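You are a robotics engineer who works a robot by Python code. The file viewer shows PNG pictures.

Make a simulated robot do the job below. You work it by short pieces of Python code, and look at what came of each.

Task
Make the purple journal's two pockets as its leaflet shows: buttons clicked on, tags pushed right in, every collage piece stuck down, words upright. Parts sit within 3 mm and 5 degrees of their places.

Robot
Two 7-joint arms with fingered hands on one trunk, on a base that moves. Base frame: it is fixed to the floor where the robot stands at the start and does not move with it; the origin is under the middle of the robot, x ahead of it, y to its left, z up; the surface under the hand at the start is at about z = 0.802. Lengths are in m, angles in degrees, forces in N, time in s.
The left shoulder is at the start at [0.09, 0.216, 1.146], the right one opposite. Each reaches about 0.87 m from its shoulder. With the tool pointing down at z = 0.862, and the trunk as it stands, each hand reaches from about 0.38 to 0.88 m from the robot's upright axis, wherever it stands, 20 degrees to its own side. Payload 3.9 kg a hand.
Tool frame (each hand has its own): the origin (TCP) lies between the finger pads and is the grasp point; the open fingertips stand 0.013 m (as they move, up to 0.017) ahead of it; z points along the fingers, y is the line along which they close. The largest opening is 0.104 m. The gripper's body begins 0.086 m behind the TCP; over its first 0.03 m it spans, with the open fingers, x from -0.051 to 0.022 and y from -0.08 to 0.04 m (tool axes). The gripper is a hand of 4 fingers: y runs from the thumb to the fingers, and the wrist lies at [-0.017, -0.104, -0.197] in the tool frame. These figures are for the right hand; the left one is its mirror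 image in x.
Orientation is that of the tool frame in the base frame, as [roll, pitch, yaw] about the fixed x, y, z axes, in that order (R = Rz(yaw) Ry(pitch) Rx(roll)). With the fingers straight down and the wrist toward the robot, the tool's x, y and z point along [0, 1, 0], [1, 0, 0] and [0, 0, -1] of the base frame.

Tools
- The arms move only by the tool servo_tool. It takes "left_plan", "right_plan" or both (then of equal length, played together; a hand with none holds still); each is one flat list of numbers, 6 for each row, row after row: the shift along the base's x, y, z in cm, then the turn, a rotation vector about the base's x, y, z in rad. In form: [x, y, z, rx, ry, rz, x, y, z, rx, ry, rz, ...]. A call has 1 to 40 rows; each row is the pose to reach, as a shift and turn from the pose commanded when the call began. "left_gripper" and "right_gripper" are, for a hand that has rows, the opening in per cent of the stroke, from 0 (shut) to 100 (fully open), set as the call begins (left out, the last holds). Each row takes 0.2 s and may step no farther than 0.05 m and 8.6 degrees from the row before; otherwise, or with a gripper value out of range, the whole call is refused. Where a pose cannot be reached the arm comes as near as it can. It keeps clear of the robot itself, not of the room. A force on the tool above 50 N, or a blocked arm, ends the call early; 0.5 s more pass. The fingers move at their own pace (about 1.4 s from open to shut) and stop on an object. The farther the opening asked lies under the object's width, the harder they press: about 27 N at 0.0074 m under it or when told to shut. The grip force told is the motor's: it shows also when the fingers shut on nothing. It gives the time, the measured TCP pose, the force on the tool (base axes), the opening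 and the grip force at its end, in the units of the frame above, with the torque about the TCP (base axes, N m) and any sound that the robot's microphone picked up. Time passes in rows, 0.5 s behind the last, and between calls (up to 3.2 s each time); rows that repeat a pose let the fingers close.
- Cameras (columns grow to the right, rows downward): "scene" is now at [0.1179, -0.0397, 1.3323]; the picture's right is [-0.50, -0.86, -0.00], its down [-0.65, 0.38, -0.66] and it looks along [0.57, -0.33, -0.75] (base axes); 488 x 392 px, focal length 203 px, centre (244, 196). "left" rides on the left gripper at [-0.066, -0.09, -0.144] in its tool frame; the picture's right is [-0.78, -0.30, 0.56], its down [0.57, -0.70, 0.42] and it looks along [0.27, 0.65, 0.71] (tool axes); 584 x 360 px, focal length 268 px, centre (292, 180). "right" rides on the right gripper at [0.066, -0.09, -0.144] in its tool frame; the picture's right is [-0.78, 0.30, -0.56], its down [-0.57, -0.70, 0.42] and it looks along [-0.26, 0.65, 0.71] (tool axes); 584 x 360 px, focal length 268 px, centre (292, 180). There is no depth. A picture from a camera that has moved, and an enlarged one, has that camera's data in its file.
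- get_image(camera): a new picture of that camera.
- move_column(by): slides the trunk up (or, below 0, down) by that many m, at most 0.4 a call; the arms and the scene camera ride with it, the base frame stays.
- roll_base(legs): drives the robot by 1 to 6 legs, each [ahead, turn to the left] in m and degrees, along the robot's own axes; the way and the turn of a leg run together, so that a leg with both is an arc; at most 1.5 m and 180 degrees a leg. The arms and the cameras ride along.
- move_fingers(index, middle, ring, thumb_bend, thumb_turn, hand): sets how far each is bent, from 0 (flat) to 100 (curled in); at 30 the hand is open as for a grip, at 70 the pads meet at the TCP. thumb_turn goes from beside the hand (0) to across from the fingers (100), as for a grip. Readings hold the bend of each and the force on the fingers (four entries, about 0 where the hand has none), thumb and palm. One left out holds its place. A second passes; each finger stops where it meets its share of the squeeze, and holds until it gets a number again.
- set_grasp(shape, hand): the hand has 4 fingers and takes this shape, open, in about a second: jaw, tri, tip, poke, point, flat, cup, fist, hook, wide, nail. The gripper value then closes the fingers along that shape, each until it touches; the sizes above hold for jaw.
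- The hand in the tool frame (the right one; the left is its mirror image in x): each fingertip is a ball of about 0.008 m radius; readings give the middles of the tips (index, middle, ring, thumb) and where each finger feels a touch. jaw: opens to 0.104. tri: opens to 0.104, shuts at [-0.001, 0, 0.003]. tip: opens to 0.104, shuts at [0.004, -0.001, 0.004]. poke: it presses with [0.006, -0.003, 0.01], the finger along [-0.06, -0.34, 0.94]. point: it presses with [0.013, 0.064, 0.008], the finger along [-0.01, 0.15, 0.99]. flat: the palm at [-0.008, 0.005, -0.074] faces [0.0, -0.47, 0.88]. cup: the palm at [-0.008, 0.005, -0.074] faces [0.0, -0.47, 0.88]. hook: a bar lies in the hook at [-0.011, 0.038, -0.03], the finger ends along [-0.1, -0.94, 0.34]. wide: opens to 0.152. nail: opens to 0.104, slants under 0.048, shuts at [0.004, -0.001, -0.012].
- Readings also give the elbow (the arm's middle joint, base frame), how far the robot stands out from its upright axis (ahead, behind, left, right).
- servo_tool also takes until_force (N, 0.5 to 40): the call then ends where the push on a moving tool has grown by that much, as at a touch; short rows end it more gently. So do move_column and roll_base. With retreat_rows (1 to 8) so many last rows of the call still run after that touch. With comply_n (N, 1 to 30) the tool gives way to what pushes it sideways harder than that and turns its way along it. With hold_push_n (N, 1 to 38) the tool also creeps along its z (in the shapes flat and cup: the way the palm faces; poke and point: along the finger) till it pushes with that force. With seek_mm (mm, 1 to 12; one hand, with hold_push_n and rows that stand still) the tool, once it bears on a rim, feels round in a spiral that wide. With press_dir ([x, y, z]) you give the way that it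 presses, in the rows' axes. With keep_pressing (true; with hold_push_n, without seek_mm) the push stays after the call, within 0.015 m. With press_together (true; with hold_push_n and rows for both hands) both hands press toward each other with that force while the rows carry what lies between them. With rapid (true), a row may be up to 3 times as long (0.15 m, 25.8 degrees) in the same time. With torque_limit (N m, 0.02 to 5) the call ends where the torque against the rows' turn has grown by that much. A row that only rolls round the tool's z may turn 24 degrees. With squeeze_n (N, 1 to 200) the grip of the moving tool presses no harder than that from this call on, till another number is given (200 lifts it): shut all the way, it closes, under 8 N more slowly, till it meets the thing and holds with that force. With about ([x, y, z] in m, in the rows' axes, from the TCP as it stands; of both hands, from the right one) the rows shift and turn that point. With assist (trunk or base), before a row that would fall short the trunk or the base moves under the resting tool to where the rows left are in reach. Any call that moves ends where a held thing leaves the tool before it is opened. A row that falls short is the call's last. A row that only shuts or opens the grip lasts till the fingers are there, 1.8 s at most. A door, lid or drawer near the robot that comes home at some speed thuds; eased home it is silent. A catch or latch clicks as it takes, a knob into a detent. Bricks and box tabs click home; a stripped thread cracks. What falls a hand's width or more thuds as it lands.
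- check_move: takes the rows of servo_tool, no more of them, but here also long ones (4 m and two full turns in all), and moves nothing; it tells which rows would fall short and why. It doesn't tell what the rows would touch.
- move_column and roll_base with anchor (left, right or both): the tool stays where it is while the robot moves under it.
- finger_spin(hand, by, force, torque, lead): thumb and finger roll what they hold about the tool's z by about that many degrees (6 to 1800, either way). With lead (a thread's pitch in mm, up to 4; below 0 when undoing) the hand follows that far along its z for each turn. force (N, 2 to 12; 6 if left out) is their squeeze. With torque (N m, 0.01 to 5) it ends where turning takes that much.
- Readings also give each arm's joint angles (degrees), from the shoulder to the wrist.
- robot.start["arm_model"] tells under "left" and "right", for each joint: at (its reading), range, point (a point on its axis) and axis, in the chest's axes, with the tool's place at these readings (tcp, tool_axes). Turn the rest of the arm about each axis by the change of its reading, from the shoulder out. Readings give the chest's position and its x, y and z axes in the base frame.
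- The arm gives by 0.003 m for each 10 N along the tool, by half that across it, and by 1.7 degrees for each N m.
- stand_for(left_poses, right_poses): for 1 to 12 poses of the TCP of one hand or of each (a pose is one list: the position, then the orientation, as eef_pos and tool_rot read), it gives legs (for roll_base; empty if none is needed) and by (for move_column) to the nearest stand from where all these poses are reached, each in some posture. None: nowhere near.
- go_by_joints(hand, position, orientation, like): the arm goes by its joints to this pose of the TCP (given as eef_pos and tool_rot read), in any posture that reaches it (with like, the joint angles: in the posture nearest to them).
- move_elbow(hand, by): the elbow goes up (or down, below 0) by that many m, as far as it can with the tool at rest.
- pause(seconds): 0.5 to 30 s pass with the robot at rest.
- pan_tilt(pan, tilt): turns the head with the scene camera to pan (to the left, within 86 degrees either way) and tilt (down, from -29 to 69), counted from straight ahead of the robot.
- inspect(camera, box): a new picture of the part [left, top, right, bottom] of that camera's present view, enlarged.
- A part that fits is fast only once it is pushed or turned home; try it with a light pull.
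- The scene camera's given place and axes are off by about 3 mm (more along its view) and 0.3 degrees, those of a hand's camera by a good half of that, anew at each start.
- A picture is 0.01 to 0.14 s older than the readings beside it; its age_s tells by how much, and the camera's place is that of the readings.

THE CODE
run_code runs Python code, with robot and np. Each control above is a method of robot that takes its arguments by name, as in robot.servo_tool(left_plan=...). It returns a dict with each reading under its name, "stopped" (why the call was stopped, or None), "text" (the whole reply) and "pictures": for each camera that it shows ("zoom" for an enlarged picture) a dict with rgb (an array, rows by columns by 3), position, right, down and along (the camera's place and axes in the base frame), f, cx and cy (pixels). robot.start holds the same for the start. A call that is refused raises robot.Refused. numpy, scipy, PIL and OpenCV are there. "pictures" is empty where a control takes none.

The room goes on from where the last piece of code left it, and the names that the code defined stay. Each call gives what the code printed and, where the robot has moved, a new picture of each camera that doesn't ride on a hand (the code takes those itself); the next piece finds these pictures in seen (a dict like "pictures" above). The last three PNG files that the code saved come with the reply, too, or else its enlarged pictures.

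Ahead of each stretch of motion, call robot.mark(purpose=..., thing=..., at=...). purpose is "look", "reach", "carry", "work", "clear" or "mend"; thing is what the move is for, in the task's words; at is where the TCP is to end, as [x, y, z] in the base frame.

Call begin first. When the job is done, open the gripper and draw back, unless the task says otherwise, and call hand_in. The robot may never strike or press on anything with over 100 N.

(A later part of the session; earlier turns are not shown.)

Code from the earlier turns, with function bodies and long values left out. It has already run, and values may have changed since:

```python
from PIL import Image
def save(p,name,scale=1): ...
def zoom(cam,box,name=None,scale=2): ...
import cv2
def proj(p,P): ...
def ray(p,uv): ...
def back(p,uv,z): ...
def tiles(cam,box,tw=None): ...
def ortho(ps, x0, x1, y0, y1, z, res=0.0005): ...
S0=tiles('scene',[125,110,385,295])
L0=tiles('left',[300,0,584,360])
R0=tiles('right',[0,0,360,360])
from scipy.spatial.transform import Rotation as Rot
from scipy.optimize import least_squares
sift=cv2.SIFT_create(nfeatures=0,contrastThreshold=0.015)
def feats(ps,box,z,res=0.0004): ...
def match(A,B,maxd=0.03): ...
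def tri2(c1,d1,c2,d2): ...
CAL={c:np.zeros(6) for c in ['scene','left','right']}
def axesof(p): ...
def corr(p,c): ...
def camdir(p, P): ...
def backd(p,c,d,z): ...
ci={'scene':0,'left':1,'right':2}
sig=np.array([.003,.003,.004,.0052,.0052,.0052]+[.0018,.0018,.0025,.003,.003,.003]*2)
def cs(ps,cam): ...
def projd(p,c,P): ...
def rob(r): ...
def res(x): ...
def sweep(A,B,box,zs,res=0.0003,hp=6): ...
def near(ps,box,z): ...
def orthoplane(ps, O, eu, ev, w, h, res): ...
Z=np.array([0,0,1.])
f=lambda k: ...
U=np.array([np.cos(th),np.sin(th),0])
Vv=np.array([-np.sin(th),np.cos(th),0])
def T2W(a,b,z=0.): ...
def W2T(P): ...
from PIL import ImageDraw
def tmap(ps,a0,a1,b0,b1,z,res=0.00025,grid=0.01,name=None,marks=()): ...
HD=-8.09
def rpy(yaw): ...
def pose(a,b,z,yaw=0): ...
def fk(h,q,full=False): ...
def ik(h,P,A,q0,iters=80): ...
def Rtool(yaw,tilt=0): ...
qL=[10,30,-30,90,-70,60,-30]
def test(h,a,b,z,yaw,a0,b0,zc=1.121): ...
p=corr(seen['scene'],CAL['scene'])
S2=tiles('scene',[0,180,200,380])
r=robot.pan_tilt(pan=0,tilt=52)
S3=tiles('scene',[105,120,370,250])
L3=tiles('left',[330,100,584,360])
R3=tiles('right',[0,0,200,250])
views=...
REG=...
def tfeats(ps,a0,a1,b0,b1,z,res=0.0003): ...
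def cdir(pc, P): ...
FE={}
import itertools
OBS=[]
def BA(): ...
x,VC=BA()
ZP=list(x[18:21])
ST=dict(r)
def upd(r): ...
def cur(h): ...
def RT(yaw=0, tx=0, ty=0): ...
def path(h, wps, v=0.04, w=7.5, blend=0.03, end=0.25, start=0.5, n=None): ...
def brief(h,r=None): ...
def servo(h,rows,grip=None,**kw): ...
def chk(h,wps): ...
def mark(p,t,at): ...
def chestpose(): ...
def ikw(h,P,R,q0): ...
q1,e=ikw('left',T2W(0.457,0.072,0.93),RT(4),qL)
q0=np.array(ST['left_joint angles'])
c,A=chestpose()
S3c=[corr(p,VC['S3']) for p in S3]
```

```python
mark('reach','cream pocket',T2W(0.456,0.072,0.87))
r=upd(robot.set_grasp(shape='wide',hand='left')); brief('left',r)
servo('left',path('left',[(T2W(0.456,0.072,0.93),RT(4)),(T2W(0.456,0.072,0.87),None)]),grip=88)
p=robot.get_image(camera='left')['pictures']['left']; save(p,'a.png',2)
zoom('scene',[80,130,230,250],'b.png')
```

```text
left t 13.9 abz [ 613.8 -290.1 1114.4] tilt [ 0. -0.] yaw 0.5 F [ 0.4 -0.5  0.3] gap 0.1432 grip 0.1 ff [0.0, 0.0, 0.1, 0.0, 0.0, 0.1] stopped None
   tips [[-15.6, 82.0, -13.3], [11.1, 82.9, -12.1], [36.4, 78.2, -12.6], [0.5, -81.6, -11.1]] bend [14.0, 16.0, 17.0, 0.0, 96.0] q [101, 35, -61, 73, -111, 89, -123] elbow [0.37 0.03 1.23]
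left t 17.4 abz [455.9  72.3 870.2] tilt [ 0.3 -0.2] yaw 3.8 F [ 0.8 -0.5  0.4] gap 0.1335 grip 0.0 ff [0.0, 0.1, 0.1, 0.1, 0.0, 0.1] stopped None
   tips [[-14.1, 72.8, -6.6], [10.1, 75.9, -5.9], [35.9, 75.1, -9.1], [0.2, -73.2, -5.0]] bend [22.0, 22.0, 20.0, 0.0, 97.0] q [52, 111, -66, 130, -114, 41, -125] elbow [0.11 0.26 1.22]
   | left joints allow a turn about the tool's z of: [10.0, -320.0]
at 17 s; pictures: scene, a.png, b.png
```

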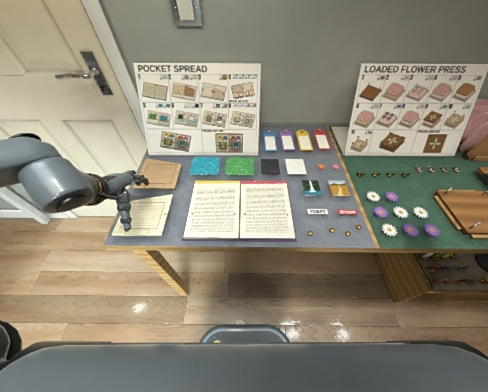

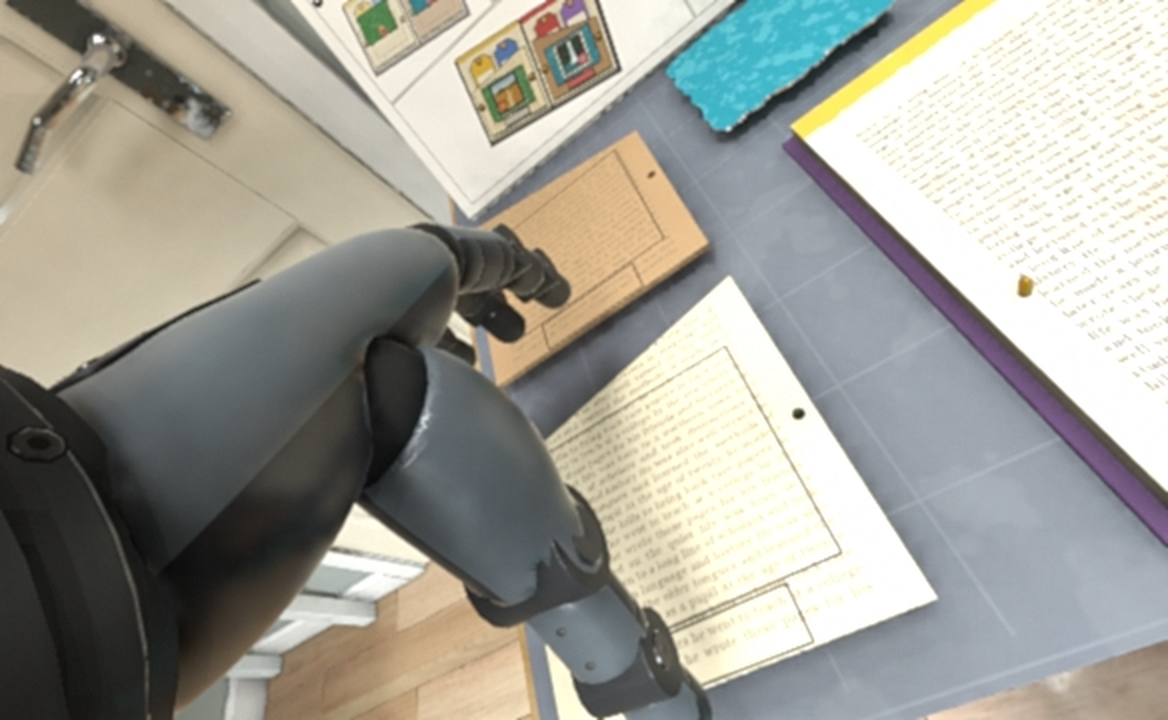

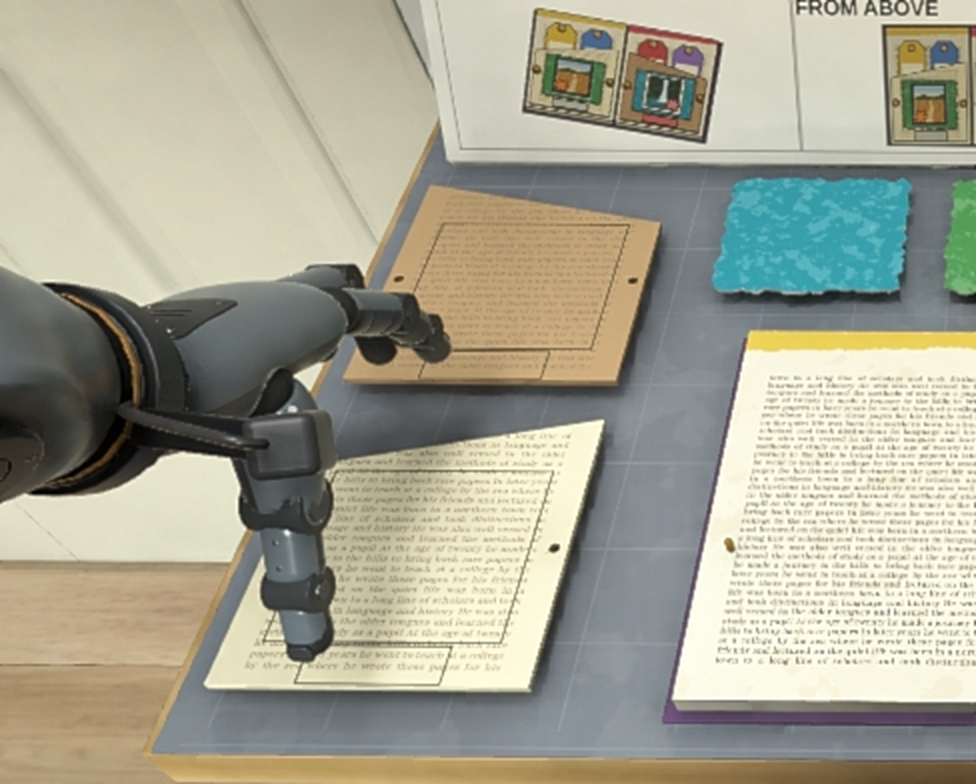

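```python
def add_view(n,ps,cam,refs,regs=None):
    views[n]=(ps,cam); pc=cs(ps,cam)
    for i,g in enumerate(REG):
        FE[n,i]=tfeats(pc,*g[:4],ZP[g[4]]) if (regs is None or i in regs) else None
        for n1 in refs:
            A,B=FE.get((n1,i)),FE[n,i]
            if A is None or B is None: continue
            m=match(A,B,0.008)
            if len(m)<5: continue
            d=A[0][m[:,0]]-B[0][m[:,1]]; md=np.median(d,0); s=np.linalg.norm(d-md,axis=1)<0.0015
            if s.sum()<5 or s.mean()<0.5: continue
            m=m[s]; m=m[::max(1,len(m)//60)]
            print(n1,n,i,len(m),np.round(W2T(md)*1000,1))
            OBS.append((n1,n,g[4],cdir(FEC[n1],A[0][m[:,0]]),cdir(pc[0],B[0][m[:,1]])))
    FEC[n]=pc[0]
# recompute features of the reference view with the present calibration
FEC={}
FEC['S3']=S3c[0]
for i,g in enumerate(REG): FE['S3',i]=tfeats(S3c,*g[:4],ZP[g[4]])
L4=tiles('left',[260,0,584,360],tw=146)
add_view('L4',L4,'left',['S3'])
x,VC=BA()
for c in ci: CAL[c]=x[6*ci[c]:][:6].copy()
ZP=list(x[18:21])
def tipsW(h,r=None):
    P,R=cur(h); return P+R.apply(np.array(ST[h+'_fingertips']))
def drawtips(p,h,name,scale=2,rad=0.008):
    im=Image.fromarray(p['rgb'].astype('uint8')).resize((p['rgb'].shape[1]*scale,p['rgb'].shape[0]*scale),Image.LANCZOS); d=ImageDraw.Draw(im)
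    for T in tipsW(h):
        n=T-p['position']; n/=np.linalg.norm(n); e1=np.cross(n,[1,0.3,0]); e1/=np.linalg.norm(e1); e2=np.cross(n,e1)
        t=np.linspace(0,2*np.pi,40)[:,None]; uv=proj(p,T+rad*(np.cos(t)*e1+np.sin(t)*e2))*scale
        d.line([tuple(q) for q in uv],fill=(255,0,255))
    im.save(name)
drawtips(corr(zoom('scene',[95,160,185,240]),CAL['scene']),'left','a.png')
drawtips(corr(zoom('left',[200,100,310,190]),CAL['left']),'left','b.png')
drawtips(corr(zoom('left',[260,280,390,360]),CAL['left']),'left','c.png')
```

```text
S3 L4 0 70 [ 0.7 -0.3  0. ]
S3 L4 1 117 [1.8 0.5 0. ]
S3 L4 2 73 [0.6 0.7 0. ]
S3 L4 3 75 [ 2.1 -0.4  0. ]
[[-2.64  0.52  1.87 -4.14  2.99  1.77]
 [ 1.06 -1.13 -2.28 -2.5   1.89  1.54]
 [ 0.74 -0.94  2.76  0.79  2.02  2.87]]
[0.81683612 0.81677235 0.81430786] 0.37684754004434373
[0.45 0.95 1.04 0.49 0.83 0.84 0.95 0.74 0.98 0.75 0.75 0.84 0.86 0.89
 1.07 0.8  0.72 0.87 1.39 1.39 1.39]
[[-0.03 -0.03  0.06  0.01  0.    0.06]
 [ 0.48  0.24  0.1  -1.19  0.07 -0.31]
 [-0.07 -0.04 -0.14  0.68 -0.45 -0.17]
 [ 0.11 -0.05 -0.11 -0.18  0.07 -0.05]
 [-0.13  0.07  0.06  0.09 -0.01  0.04]
 [ 0.21 -0.32  0.29  0.26  0.06  0.07]
 [ 0.11 -0.01  0.21 -0.63  0.59  0.37]
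 [-0.63  0.03 -0.45  0.75  0.01  0.35]]
at 17 s; pictures: a.png, b.png, c.png
```

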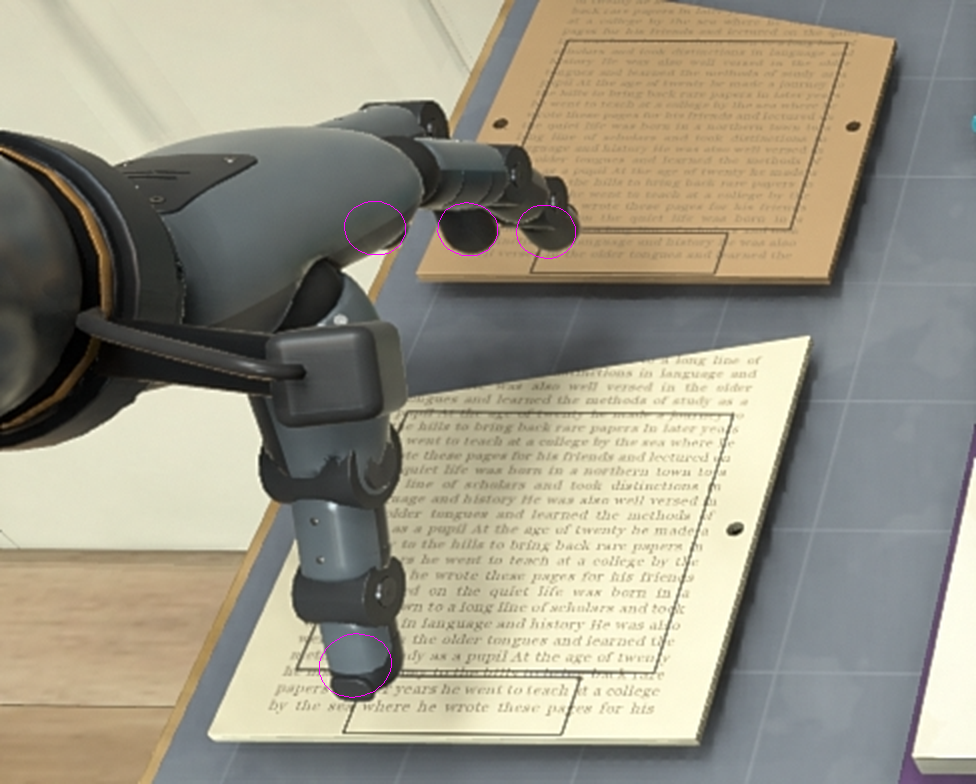

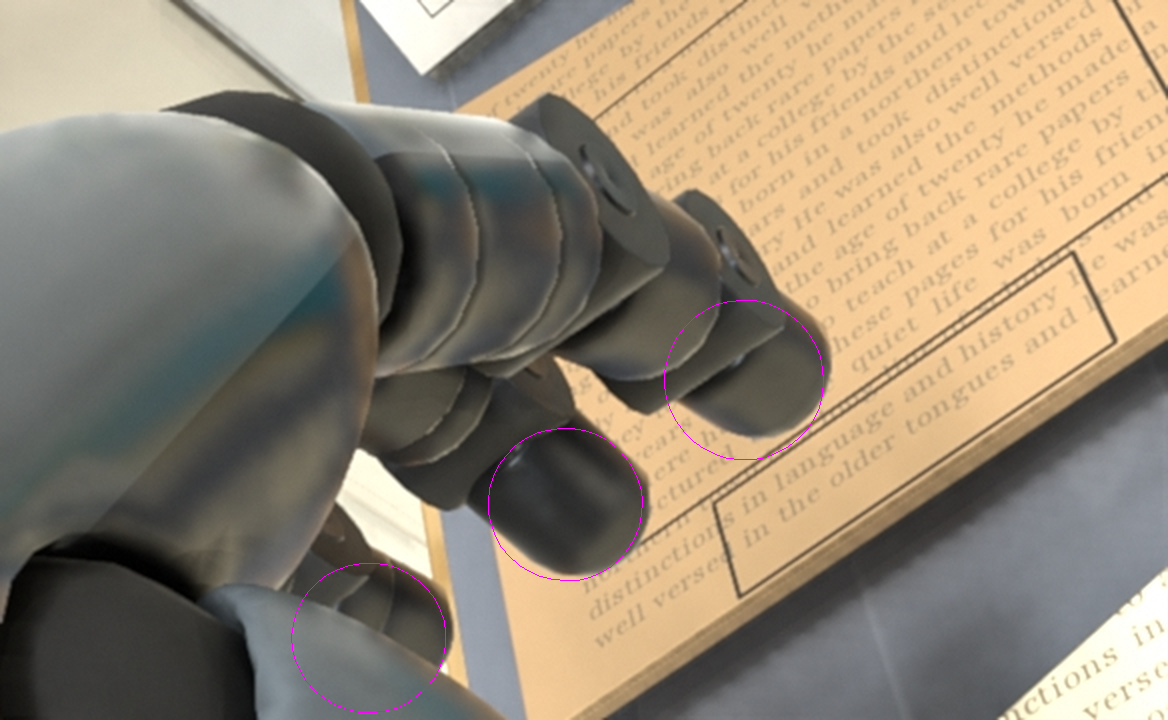

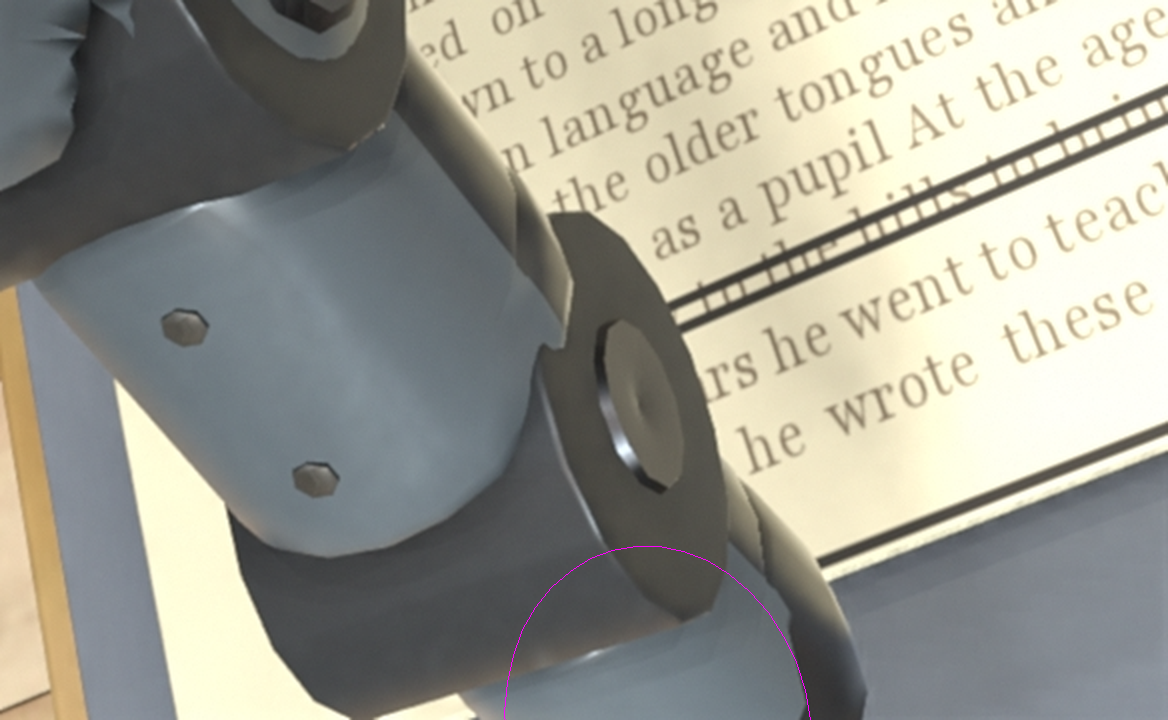

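```python
G=T2W(0.4578,0.067,0.814)
mark('reach','cream pocket',G)
servo('left',path('left',[(G,RT(4))],v=0.015,end=0.2),grip=100)
servo('left',np.zeros((3,6)),grip=0,squeeze_n=7)
drawtips(corr(zoom('scene',[105,170,195,250]),CAL['scene']),'left','a.png')
drawtips(corr(zoom('left',[200,100,310,190]),CAL['left']),'left','b.png')
```

```text
left t 18.9 abz [458.3  67.  813.7] tilt [-0.3  0.3] yaw 4.3 F [-1.1  0.4 -0.3] gap 0.1519 grip 0.1 ff [0.1, 0.0, 0.1, 0.1, 0.0, 0.0] stopped None
   tips [[-15.8, 81.5, -13.5], [11.2, 84.5, -13.7], [36.9, 82.5, -15.6], [0.8, -83.7, -14.6]] bend [14.0, 16.0, 13.0, 0.0, 96.0] q [47, 103, -67, 128, -129, 42, -114] elbow [0.13 0.27 1.19]
   | left joints allow a turn about the tool's z of: [10.0, -320.0]
left t 20.8 abz [458.3  65.9 814.8] tilt [-0.2  0.2] yaw 4.3 F [-0.6  0.3  3.1] gap 0.1252 grip 7.0 ff [4.8, 1.5, 1.5, 0.1, 8.2, 0.1] stopped None
   tips [[-12.8, 68.9, -2.3], [11.4, 66.6, 0.3], [35.1, 63.7, -2.3], [0.3, -73.7, -4.5]] bend [25.0, 26.0, 28.0, 0.0, 97.0] q [47, 103, -67, 128, -129, 42, -114] elbow [0.14 0.27 1.19]
   | left joints allow a turn about the tool's z of: [10.0, -320.0]
at 21 s; pictures: scene, a.png, b.png
```

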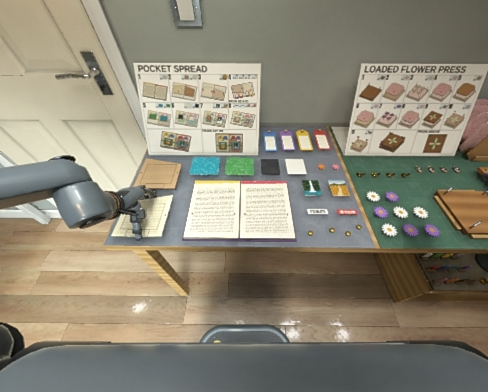

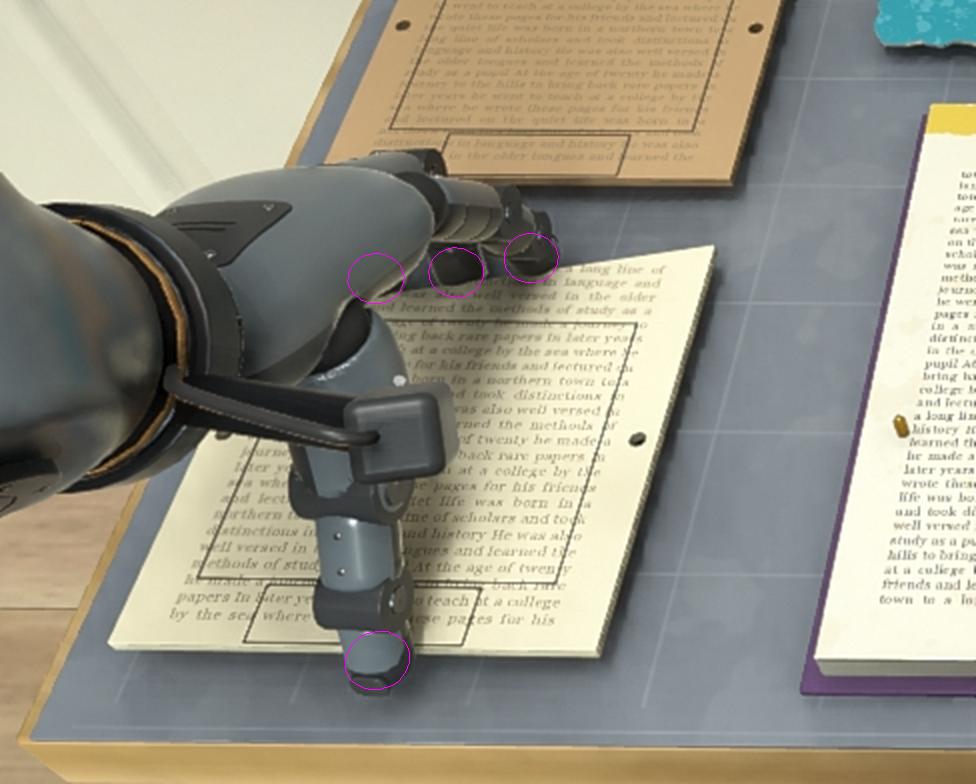

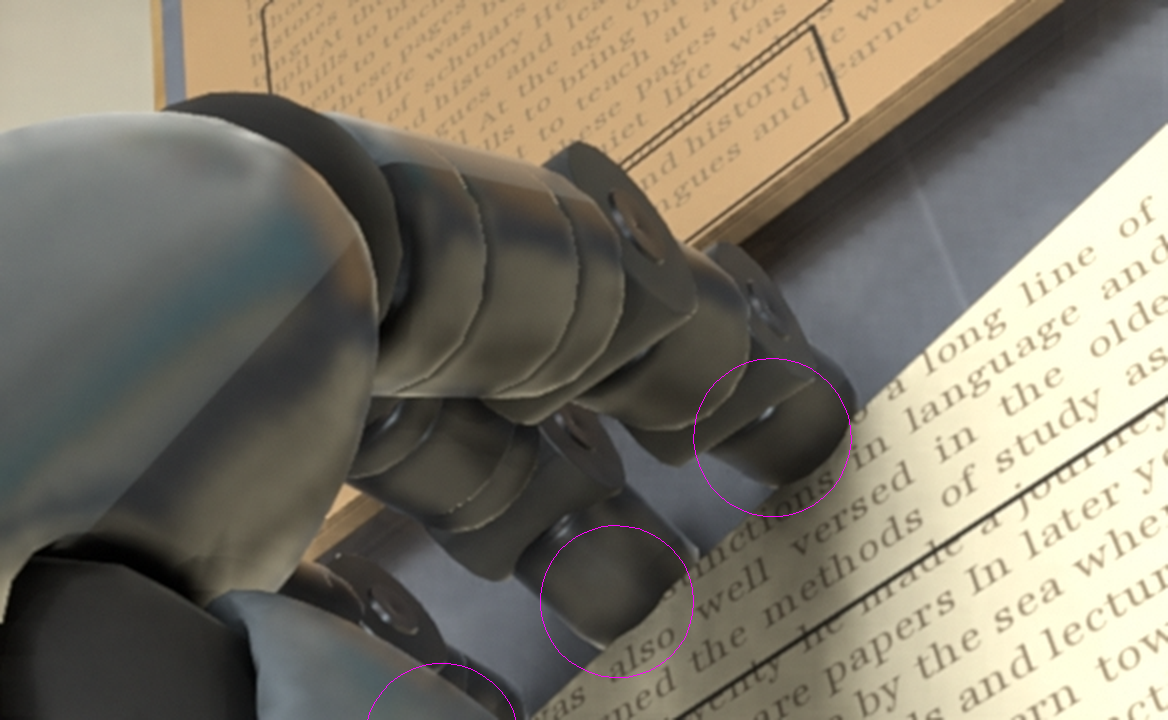

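```python
P,R=cur('left')
mark('carry','cream pocket',T2W(0.4578,-0.140,0.836))
r=servo('left',path('left',[(P+0.03*Z,None)],v=0.01))
save(robot.get_image(camera='left')['pictures']['left'],'a.png',2)
if r['left_finger_gap']>0.118 and not r['stopped']:
    servo('left',path('left',[(T2W(0.4578,-0.13,0.845),RT(4)),(T2W(0.4578,-0.140,0.836),None)],v=0.03))
    save(robot.get_image(camera='left')['pictures']['left'],'b.png',2)
    zoom('scene',[165,160,265,245],'c.png')
```

```text
left t 22.0 abz [457.8  66.4 828.5] tilt [-0.3  0.3] yaw 4.3 F [-0.1 -0.6  0.4] gap 0.0998 grip 0.0 ff [0.0, 0.0, 0.0, 0.0, 0.1, 0.0] stopped stopped in row 4 (left hand): the held thing left the tool; the commanded pose is now the measured one
   tips [[-12.1, 55.4, 3.9], [11.0, 56.1, 4.1], [35.4, 57.1, -0.7], [0.4, -63.6, 0.0]] bend [34.0, 33.0, 31.0, 26.0, 97.0] q [48, 105, -66, 129, -126, 43, -116] elbow [0.13 0.27 1.2 ]
   | left joints allow a turn about the tool's z of: [10.0, -320.0]
   | stopped in row 4 (left hand): the held thing left the tool; the commanded pose is now the measured one
at 23 s; pictures: scene, a.png
```

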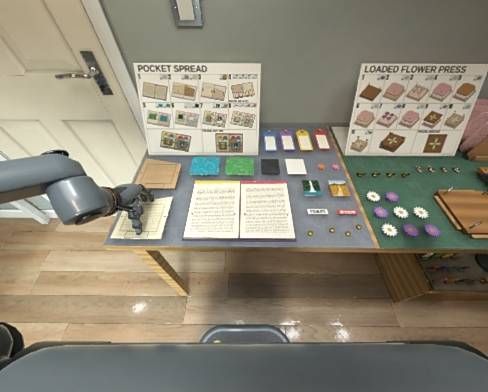

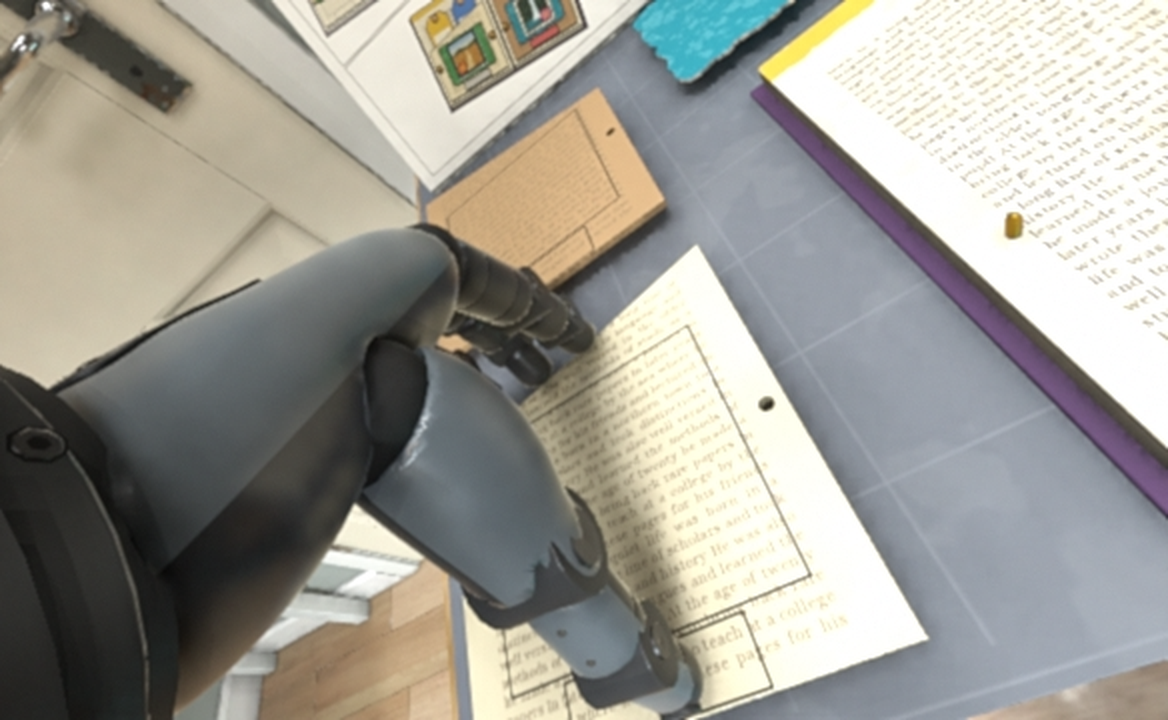

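```python
p=corr(zoom('scene',[105,170,195,250]),CAL['scene']); drawtips(p,'left','a.png')
# thumb joints in the tool frame, from the earlier hand-camera tiles at gap 0.1335
def toolplane(ps,Pt,Rt,xo,name,res=0.0002):
    O=Pt+Rt.apply([xo,-0.12,-0.11]); 
    im=Image.fromarray(orthoplane(ps,O,Rt.apply([0,1,0]),Rt.apply([0,0,1]),0.24,0.14,res)); d=ImageDraw.Draw(im)
    for y in range(-120,121,20): d.line([(y+120)/1000/res,0,(y+120)/1000/res,10],fill='red'); d.text(((y+120)/1000/res,12),str(y),fill='red')
    for z in range(-100,31,20): d.line([0,(z+110)/1000/res,10,(z+110)/1000/res],fill='red'); d.text((12,(z+110)/1000/res),str(z),fill='red')
    im.save(name)
toolplane(cs(L4,'left'),T2W(0.4559,0.0723,0.8702),RT(3.8),-0.011,'b.png')
toolplane([corr(p_,CAL['scene']) for p_ in tiles('scene',[90,170,190,250])],*cur('left'),-0.011,'c.png')
```

```text
at 25 s; pictures: a.png, b.png, c.png
```

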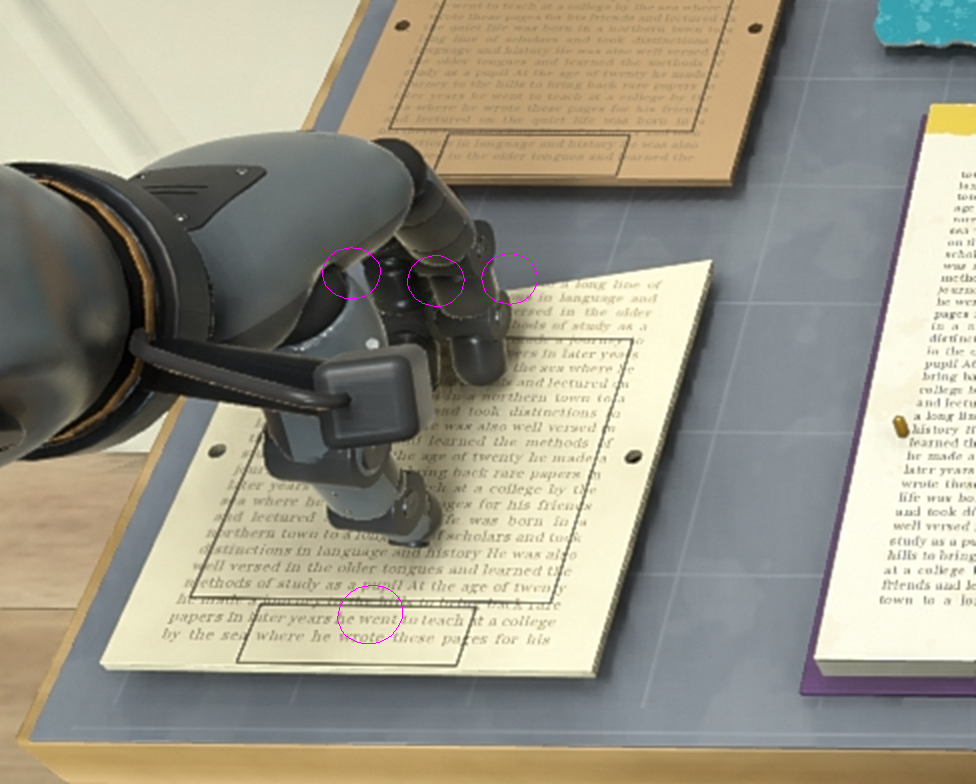

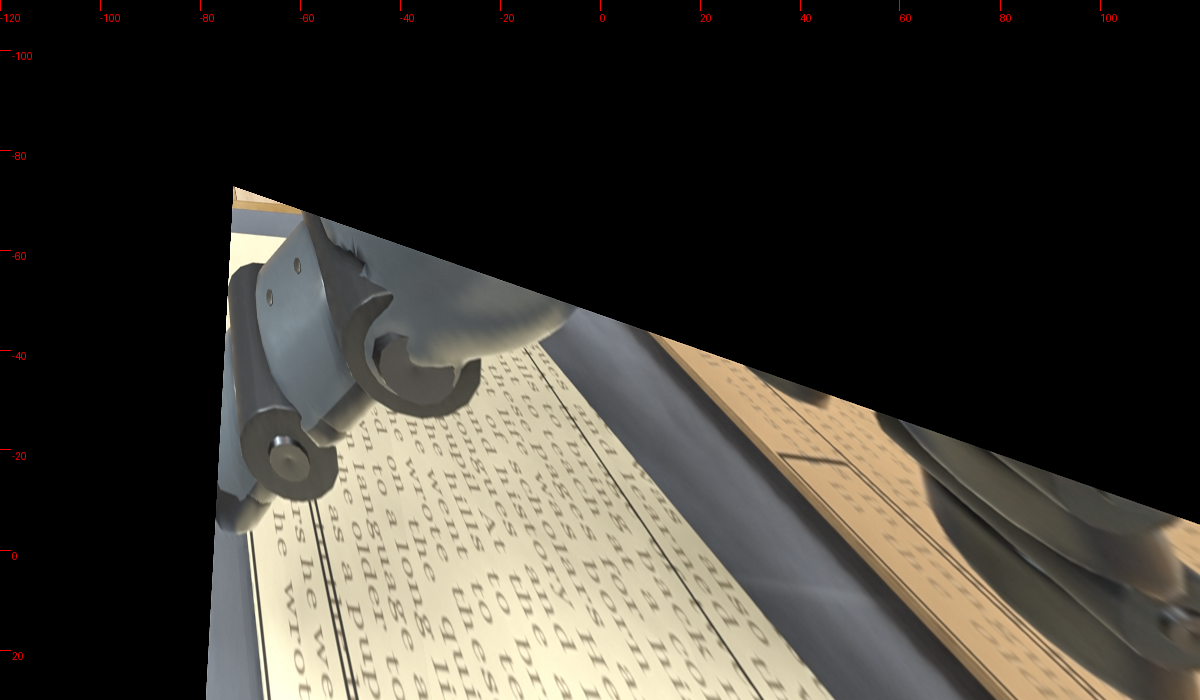

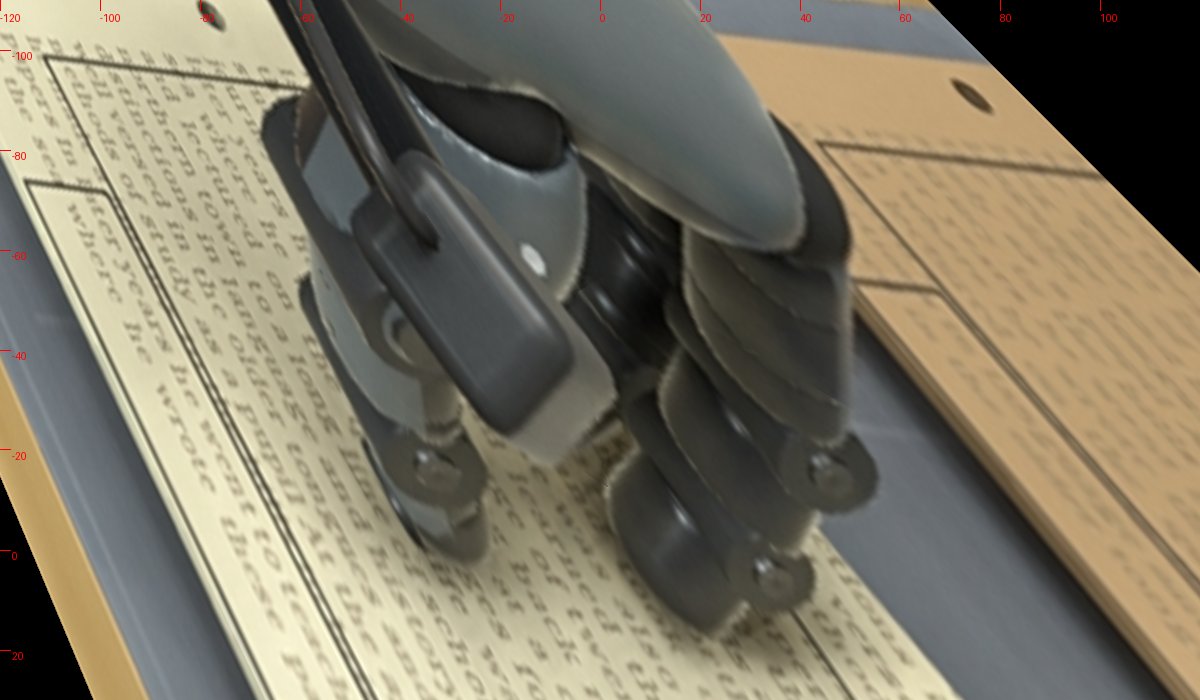

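```python
Rn=cs(tiles('right',[200,90,460,360],tw=146),'right')
toolplane(Rn,*cur('right'),0.011,'a.png')
toolplane(Rn,*cur('right'),0.0215,'b.png')
toolplane(cs(L4,'left')+[corr(p_,CAL['left']) for p_ in []],T2W(0.4559,0.0723,0.8702),RT(3.8),-0.0225,'c.png')
```

```text
at 25 s; pictures: a.png, b.png, c.png
```

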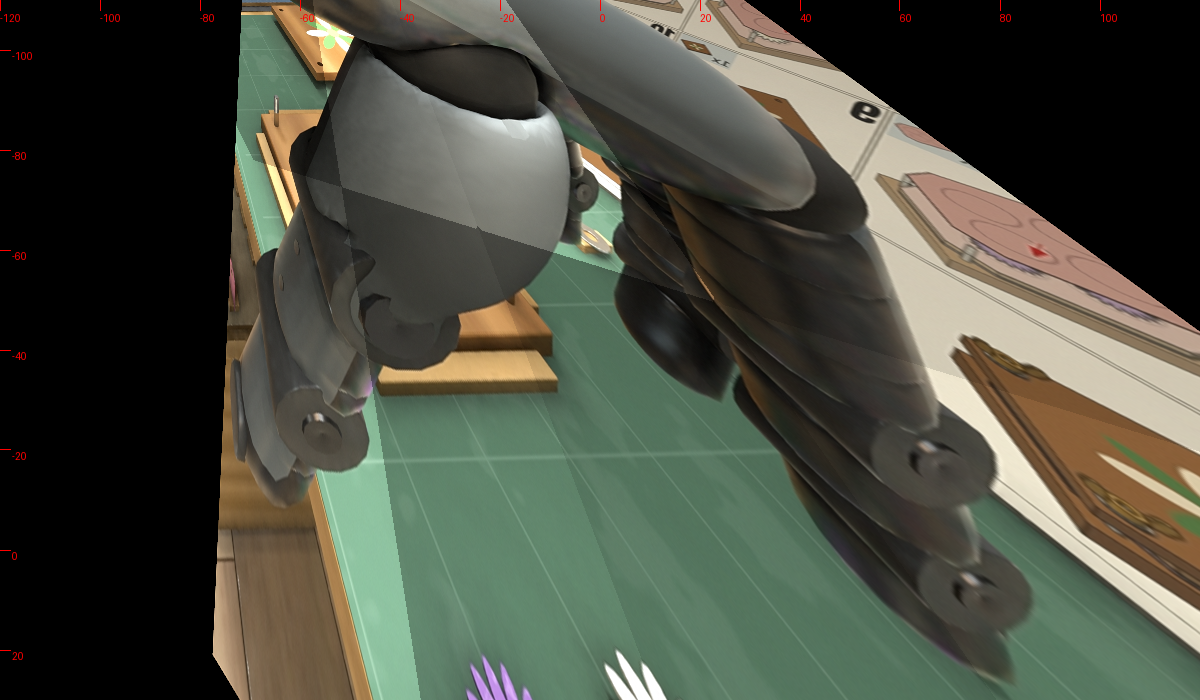

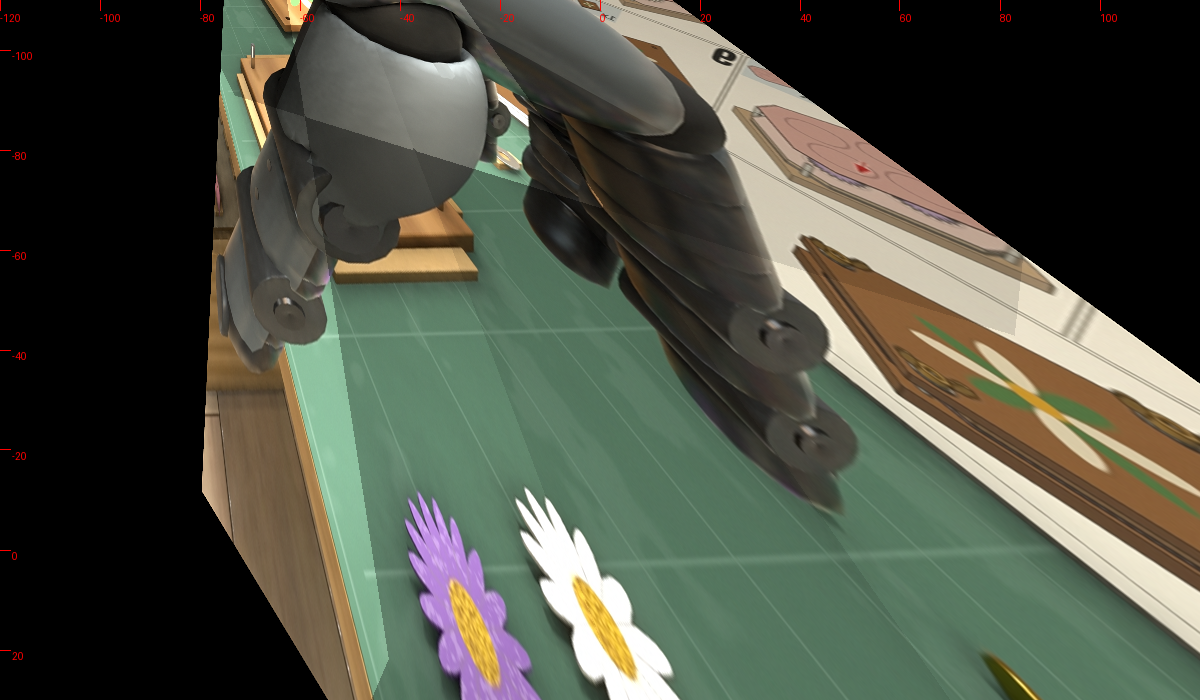

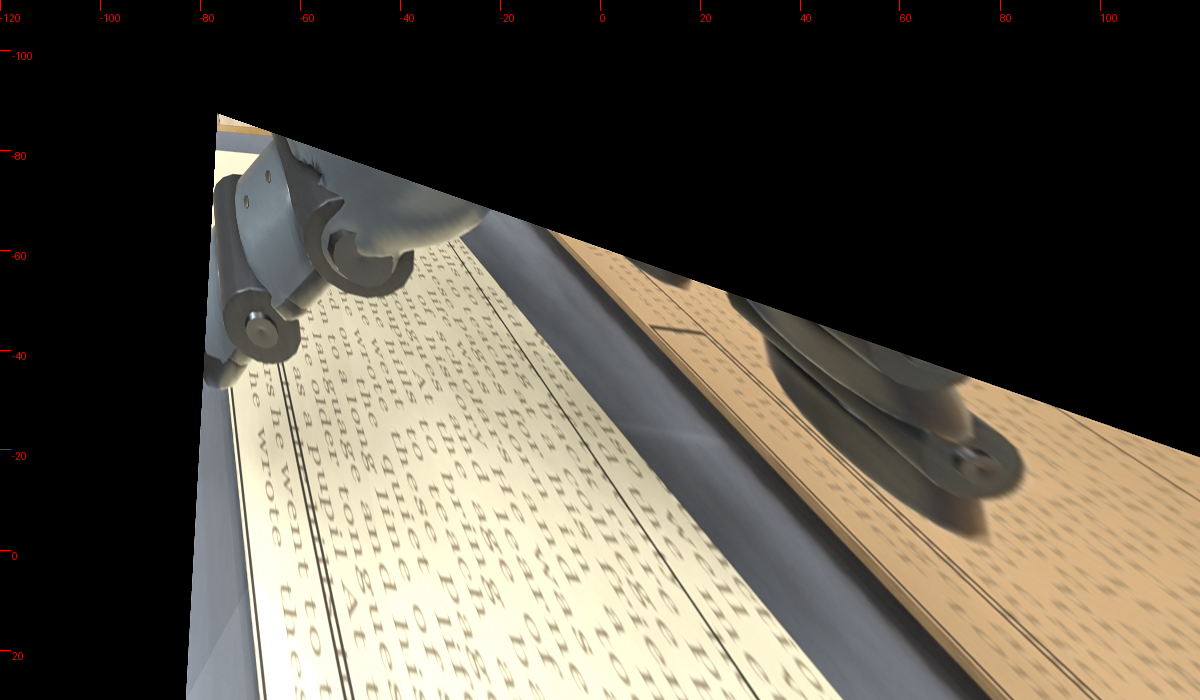

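```python
Pn,Rn_=cur('left'); Pt,Rt=T2W(0.4559,0.0723,0.8702),RT(3.8)
def rebase(p,Pn,Rn_,Pt,Rt):
    q=dict(p); D=Rt*Rn_.inv(); q['position']=Pt+D.apply(p['position']-Pn)
    for k in('right','down','along'): q[k]=D.apply(p[k])
    return q
ps=corr(zoom('scene',[95,160,185,240]),CAL['scene'])
ph1=rebase(corr(zoom('left',[200,100,310,190]),CAL['left']),Pn,Rn_,Pt,Rt)
ph2=rebase(corr(zoom('left',[260,280,390,360]),CAL['left']),Pn,Rn_,Pt,Rt)
def tri(pa,ua,pb,ub):
    P,e=tri2(pa['position'],ray(pa,np.array([ua],float)),pb['position'],ray(pb,np.array([ub],float))); return P[0],e[0]
for n,us,ph,uh in [('thumb IP',(382,592),ph2,(645,405)),('index DIP',(558,200),ph1,(738,258)),('index PIP',(519,167),ph1,(603,180)),('screw1',(316,521),ph2,(186,327)),('screw2',(316,560),ph2,(317,479))]:
    P,e=tri(ps,np.array(us)/2,ph,np.array(uh)/2); print(n,np.round(Rt.inv().apply(P-Pt)*1000,1),round(e*1000,1))
r=upd(robot.pause(seconds=0.5)); brief('left',r)
tmap(cs(tiles('scene',[105,185,185,245]),'scene'),0.36,0.57,-0.02,0.16,ZP[1],name='a.png')
```

```text
thumb IP [-13.7 -64.4 -25.9] 1.3
index DIP [-24.3  70.2 -22.8] 0.2
index PIP [-22.9  63.7 -43.5] -0.5
screw1 [ -5.7 -58.1 -49.4] -0.2
screw2 [ -4.  -63.9 -40.7] 1.0
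left t 25.4 abz [457.6  66.3 829. ] tilt [-0.3  0.3] yaw 4.3 F [-0.5 -0.4  0. ] gap 0.0055 grip 7.4 ff [0.1, 0.0, 0.0, 0.1, 0.1, 0.0] stopped None
   tips [[-5.9, 5.3, 4.3], [10.3, 5.9, 4.2], [30.1, 6.2, -0.1], [-1.0, -16.7, 3.2]] bend [70.0, 70.0, 70.0, 64.0, 100.0] q [48, 105, -66, 129, -126, 43, -116] elbow [0.13 0.27 1.2 ]
at 25 s; pictures: scene, a.png
```

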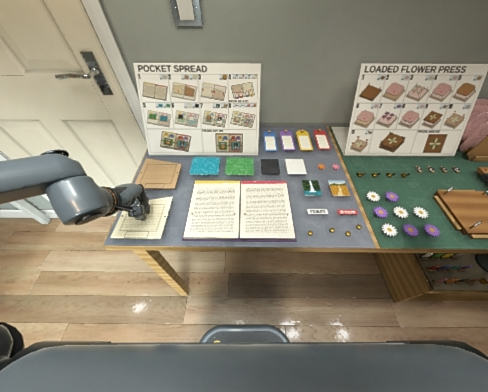

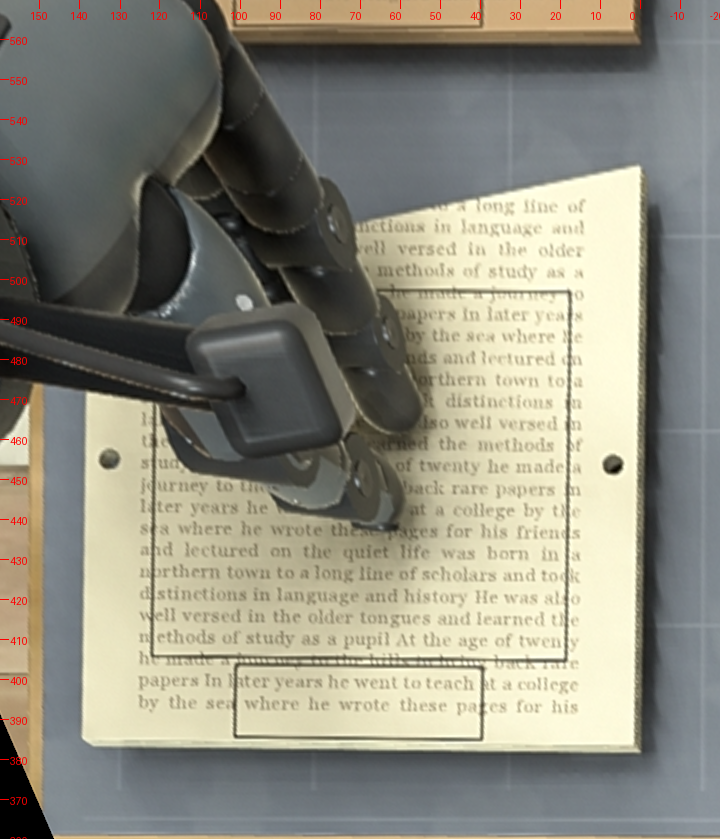

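```python
Rb=RT(-12.3,4.1,-2)
Gb=T2W(0.6146,0.0394,0.812)
P,R=cur('left')
chk('left',[(P+0.04*Z,None),(Gb+0.04*Z,Rb),(Gb,None),(Gb+0.03*Z,None),(T2W(0.445,-0.322,0.85),None),(T2W(0.445,-0.322,0.815),None)])
mark('reach','brown pocket',Gb+0.03*Z)
servo('left',path('left',[(P+0.025*Z,None)],v=0.02,end=0.8))
servo('left',path('left',[(T2W(0.55,0.05,0.875),RT(-8,3,-1)),(Gb+0.03*Z,Rb)],v=0.03),grip=94)
ps=cs(tiles('scene',[110,135,195,200]),'scene')
tips=W2T(tipsW('left')); print(np.round(tips*1000,1))
tmap(ps,0.53,0.74,-0.04,0.16,ZP[1],name='a.png',marks=list(tips[:,:2]))
L5=tiles('left',[240,0,584,360],tw=146)
tmap(cs(L5,'left'),0.53,0.74,-0.04,0.16,ZP[1],name='b.png',marks=list(tips[:,:2]))
```

```text
every row is in reach
left fingertips at the last pose, as now bent (base frame): [[0.397, -0.39, 0.811], [0.405, -0.373, 0.81], [0.411, -0.355, 0.814], [0.379, -0.376, 0.814]]
left t 26.3 abz [458.8  65.7 854.1] tilt [-0.3  0.3] yaw 4.3 F [-0.5 -0.2  0.7] gap 0.0002 grip 6.9 ff [0.1, 0.1, 0.0, 0.0, 0.0, 0.0] stopped None
   tips [[-7.1, 5.3, 5.1], [11.5, 3.9, 3.7], [29.7, 3.7, 0.3], [0.2, -8.3, 3.0]] bend [69.0, 71.0, 71.0, 70.0, 100.0] q [50, 108, -64, 130, -120, 44, -119] elbow [0.12 0.27 1.21]
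   | left joints allow a turn about the tool's z of: [10.0, -320.0]
left t 28.2 abz [612.8  38.6 843.1] tilt [ 4.3 -1.7] yaw -12.3 F [ 1.   0.5 -0.3] gap 0.1429 grip 0.1 ff [0.0, 0.0, 0.0, 0.0, 0.0, 0.0] stopped None
   tips [[-13.2, 78.4, -10.1], [10.8, 79.8, -8.2], [38.0, 79.2, -12.3], [-0.8, -78.4, -11.4]] bend [18.0, 19.0, 16.0, 0.0, 96.0] q [56, 78, -64, 90, -97, 46, -165] elbow [0.24 0.24 1.12]
   | left joints allow a turn about the tool's z of: [0.0, -160.0]
[[687.1   9.2 848. ]
 [693.4  32.3 845.2]
 [698.9  59.1 848.3]
 [537.1  54.8 860.1]]
at 28 s; pictures: scene, a.png, b.png
```

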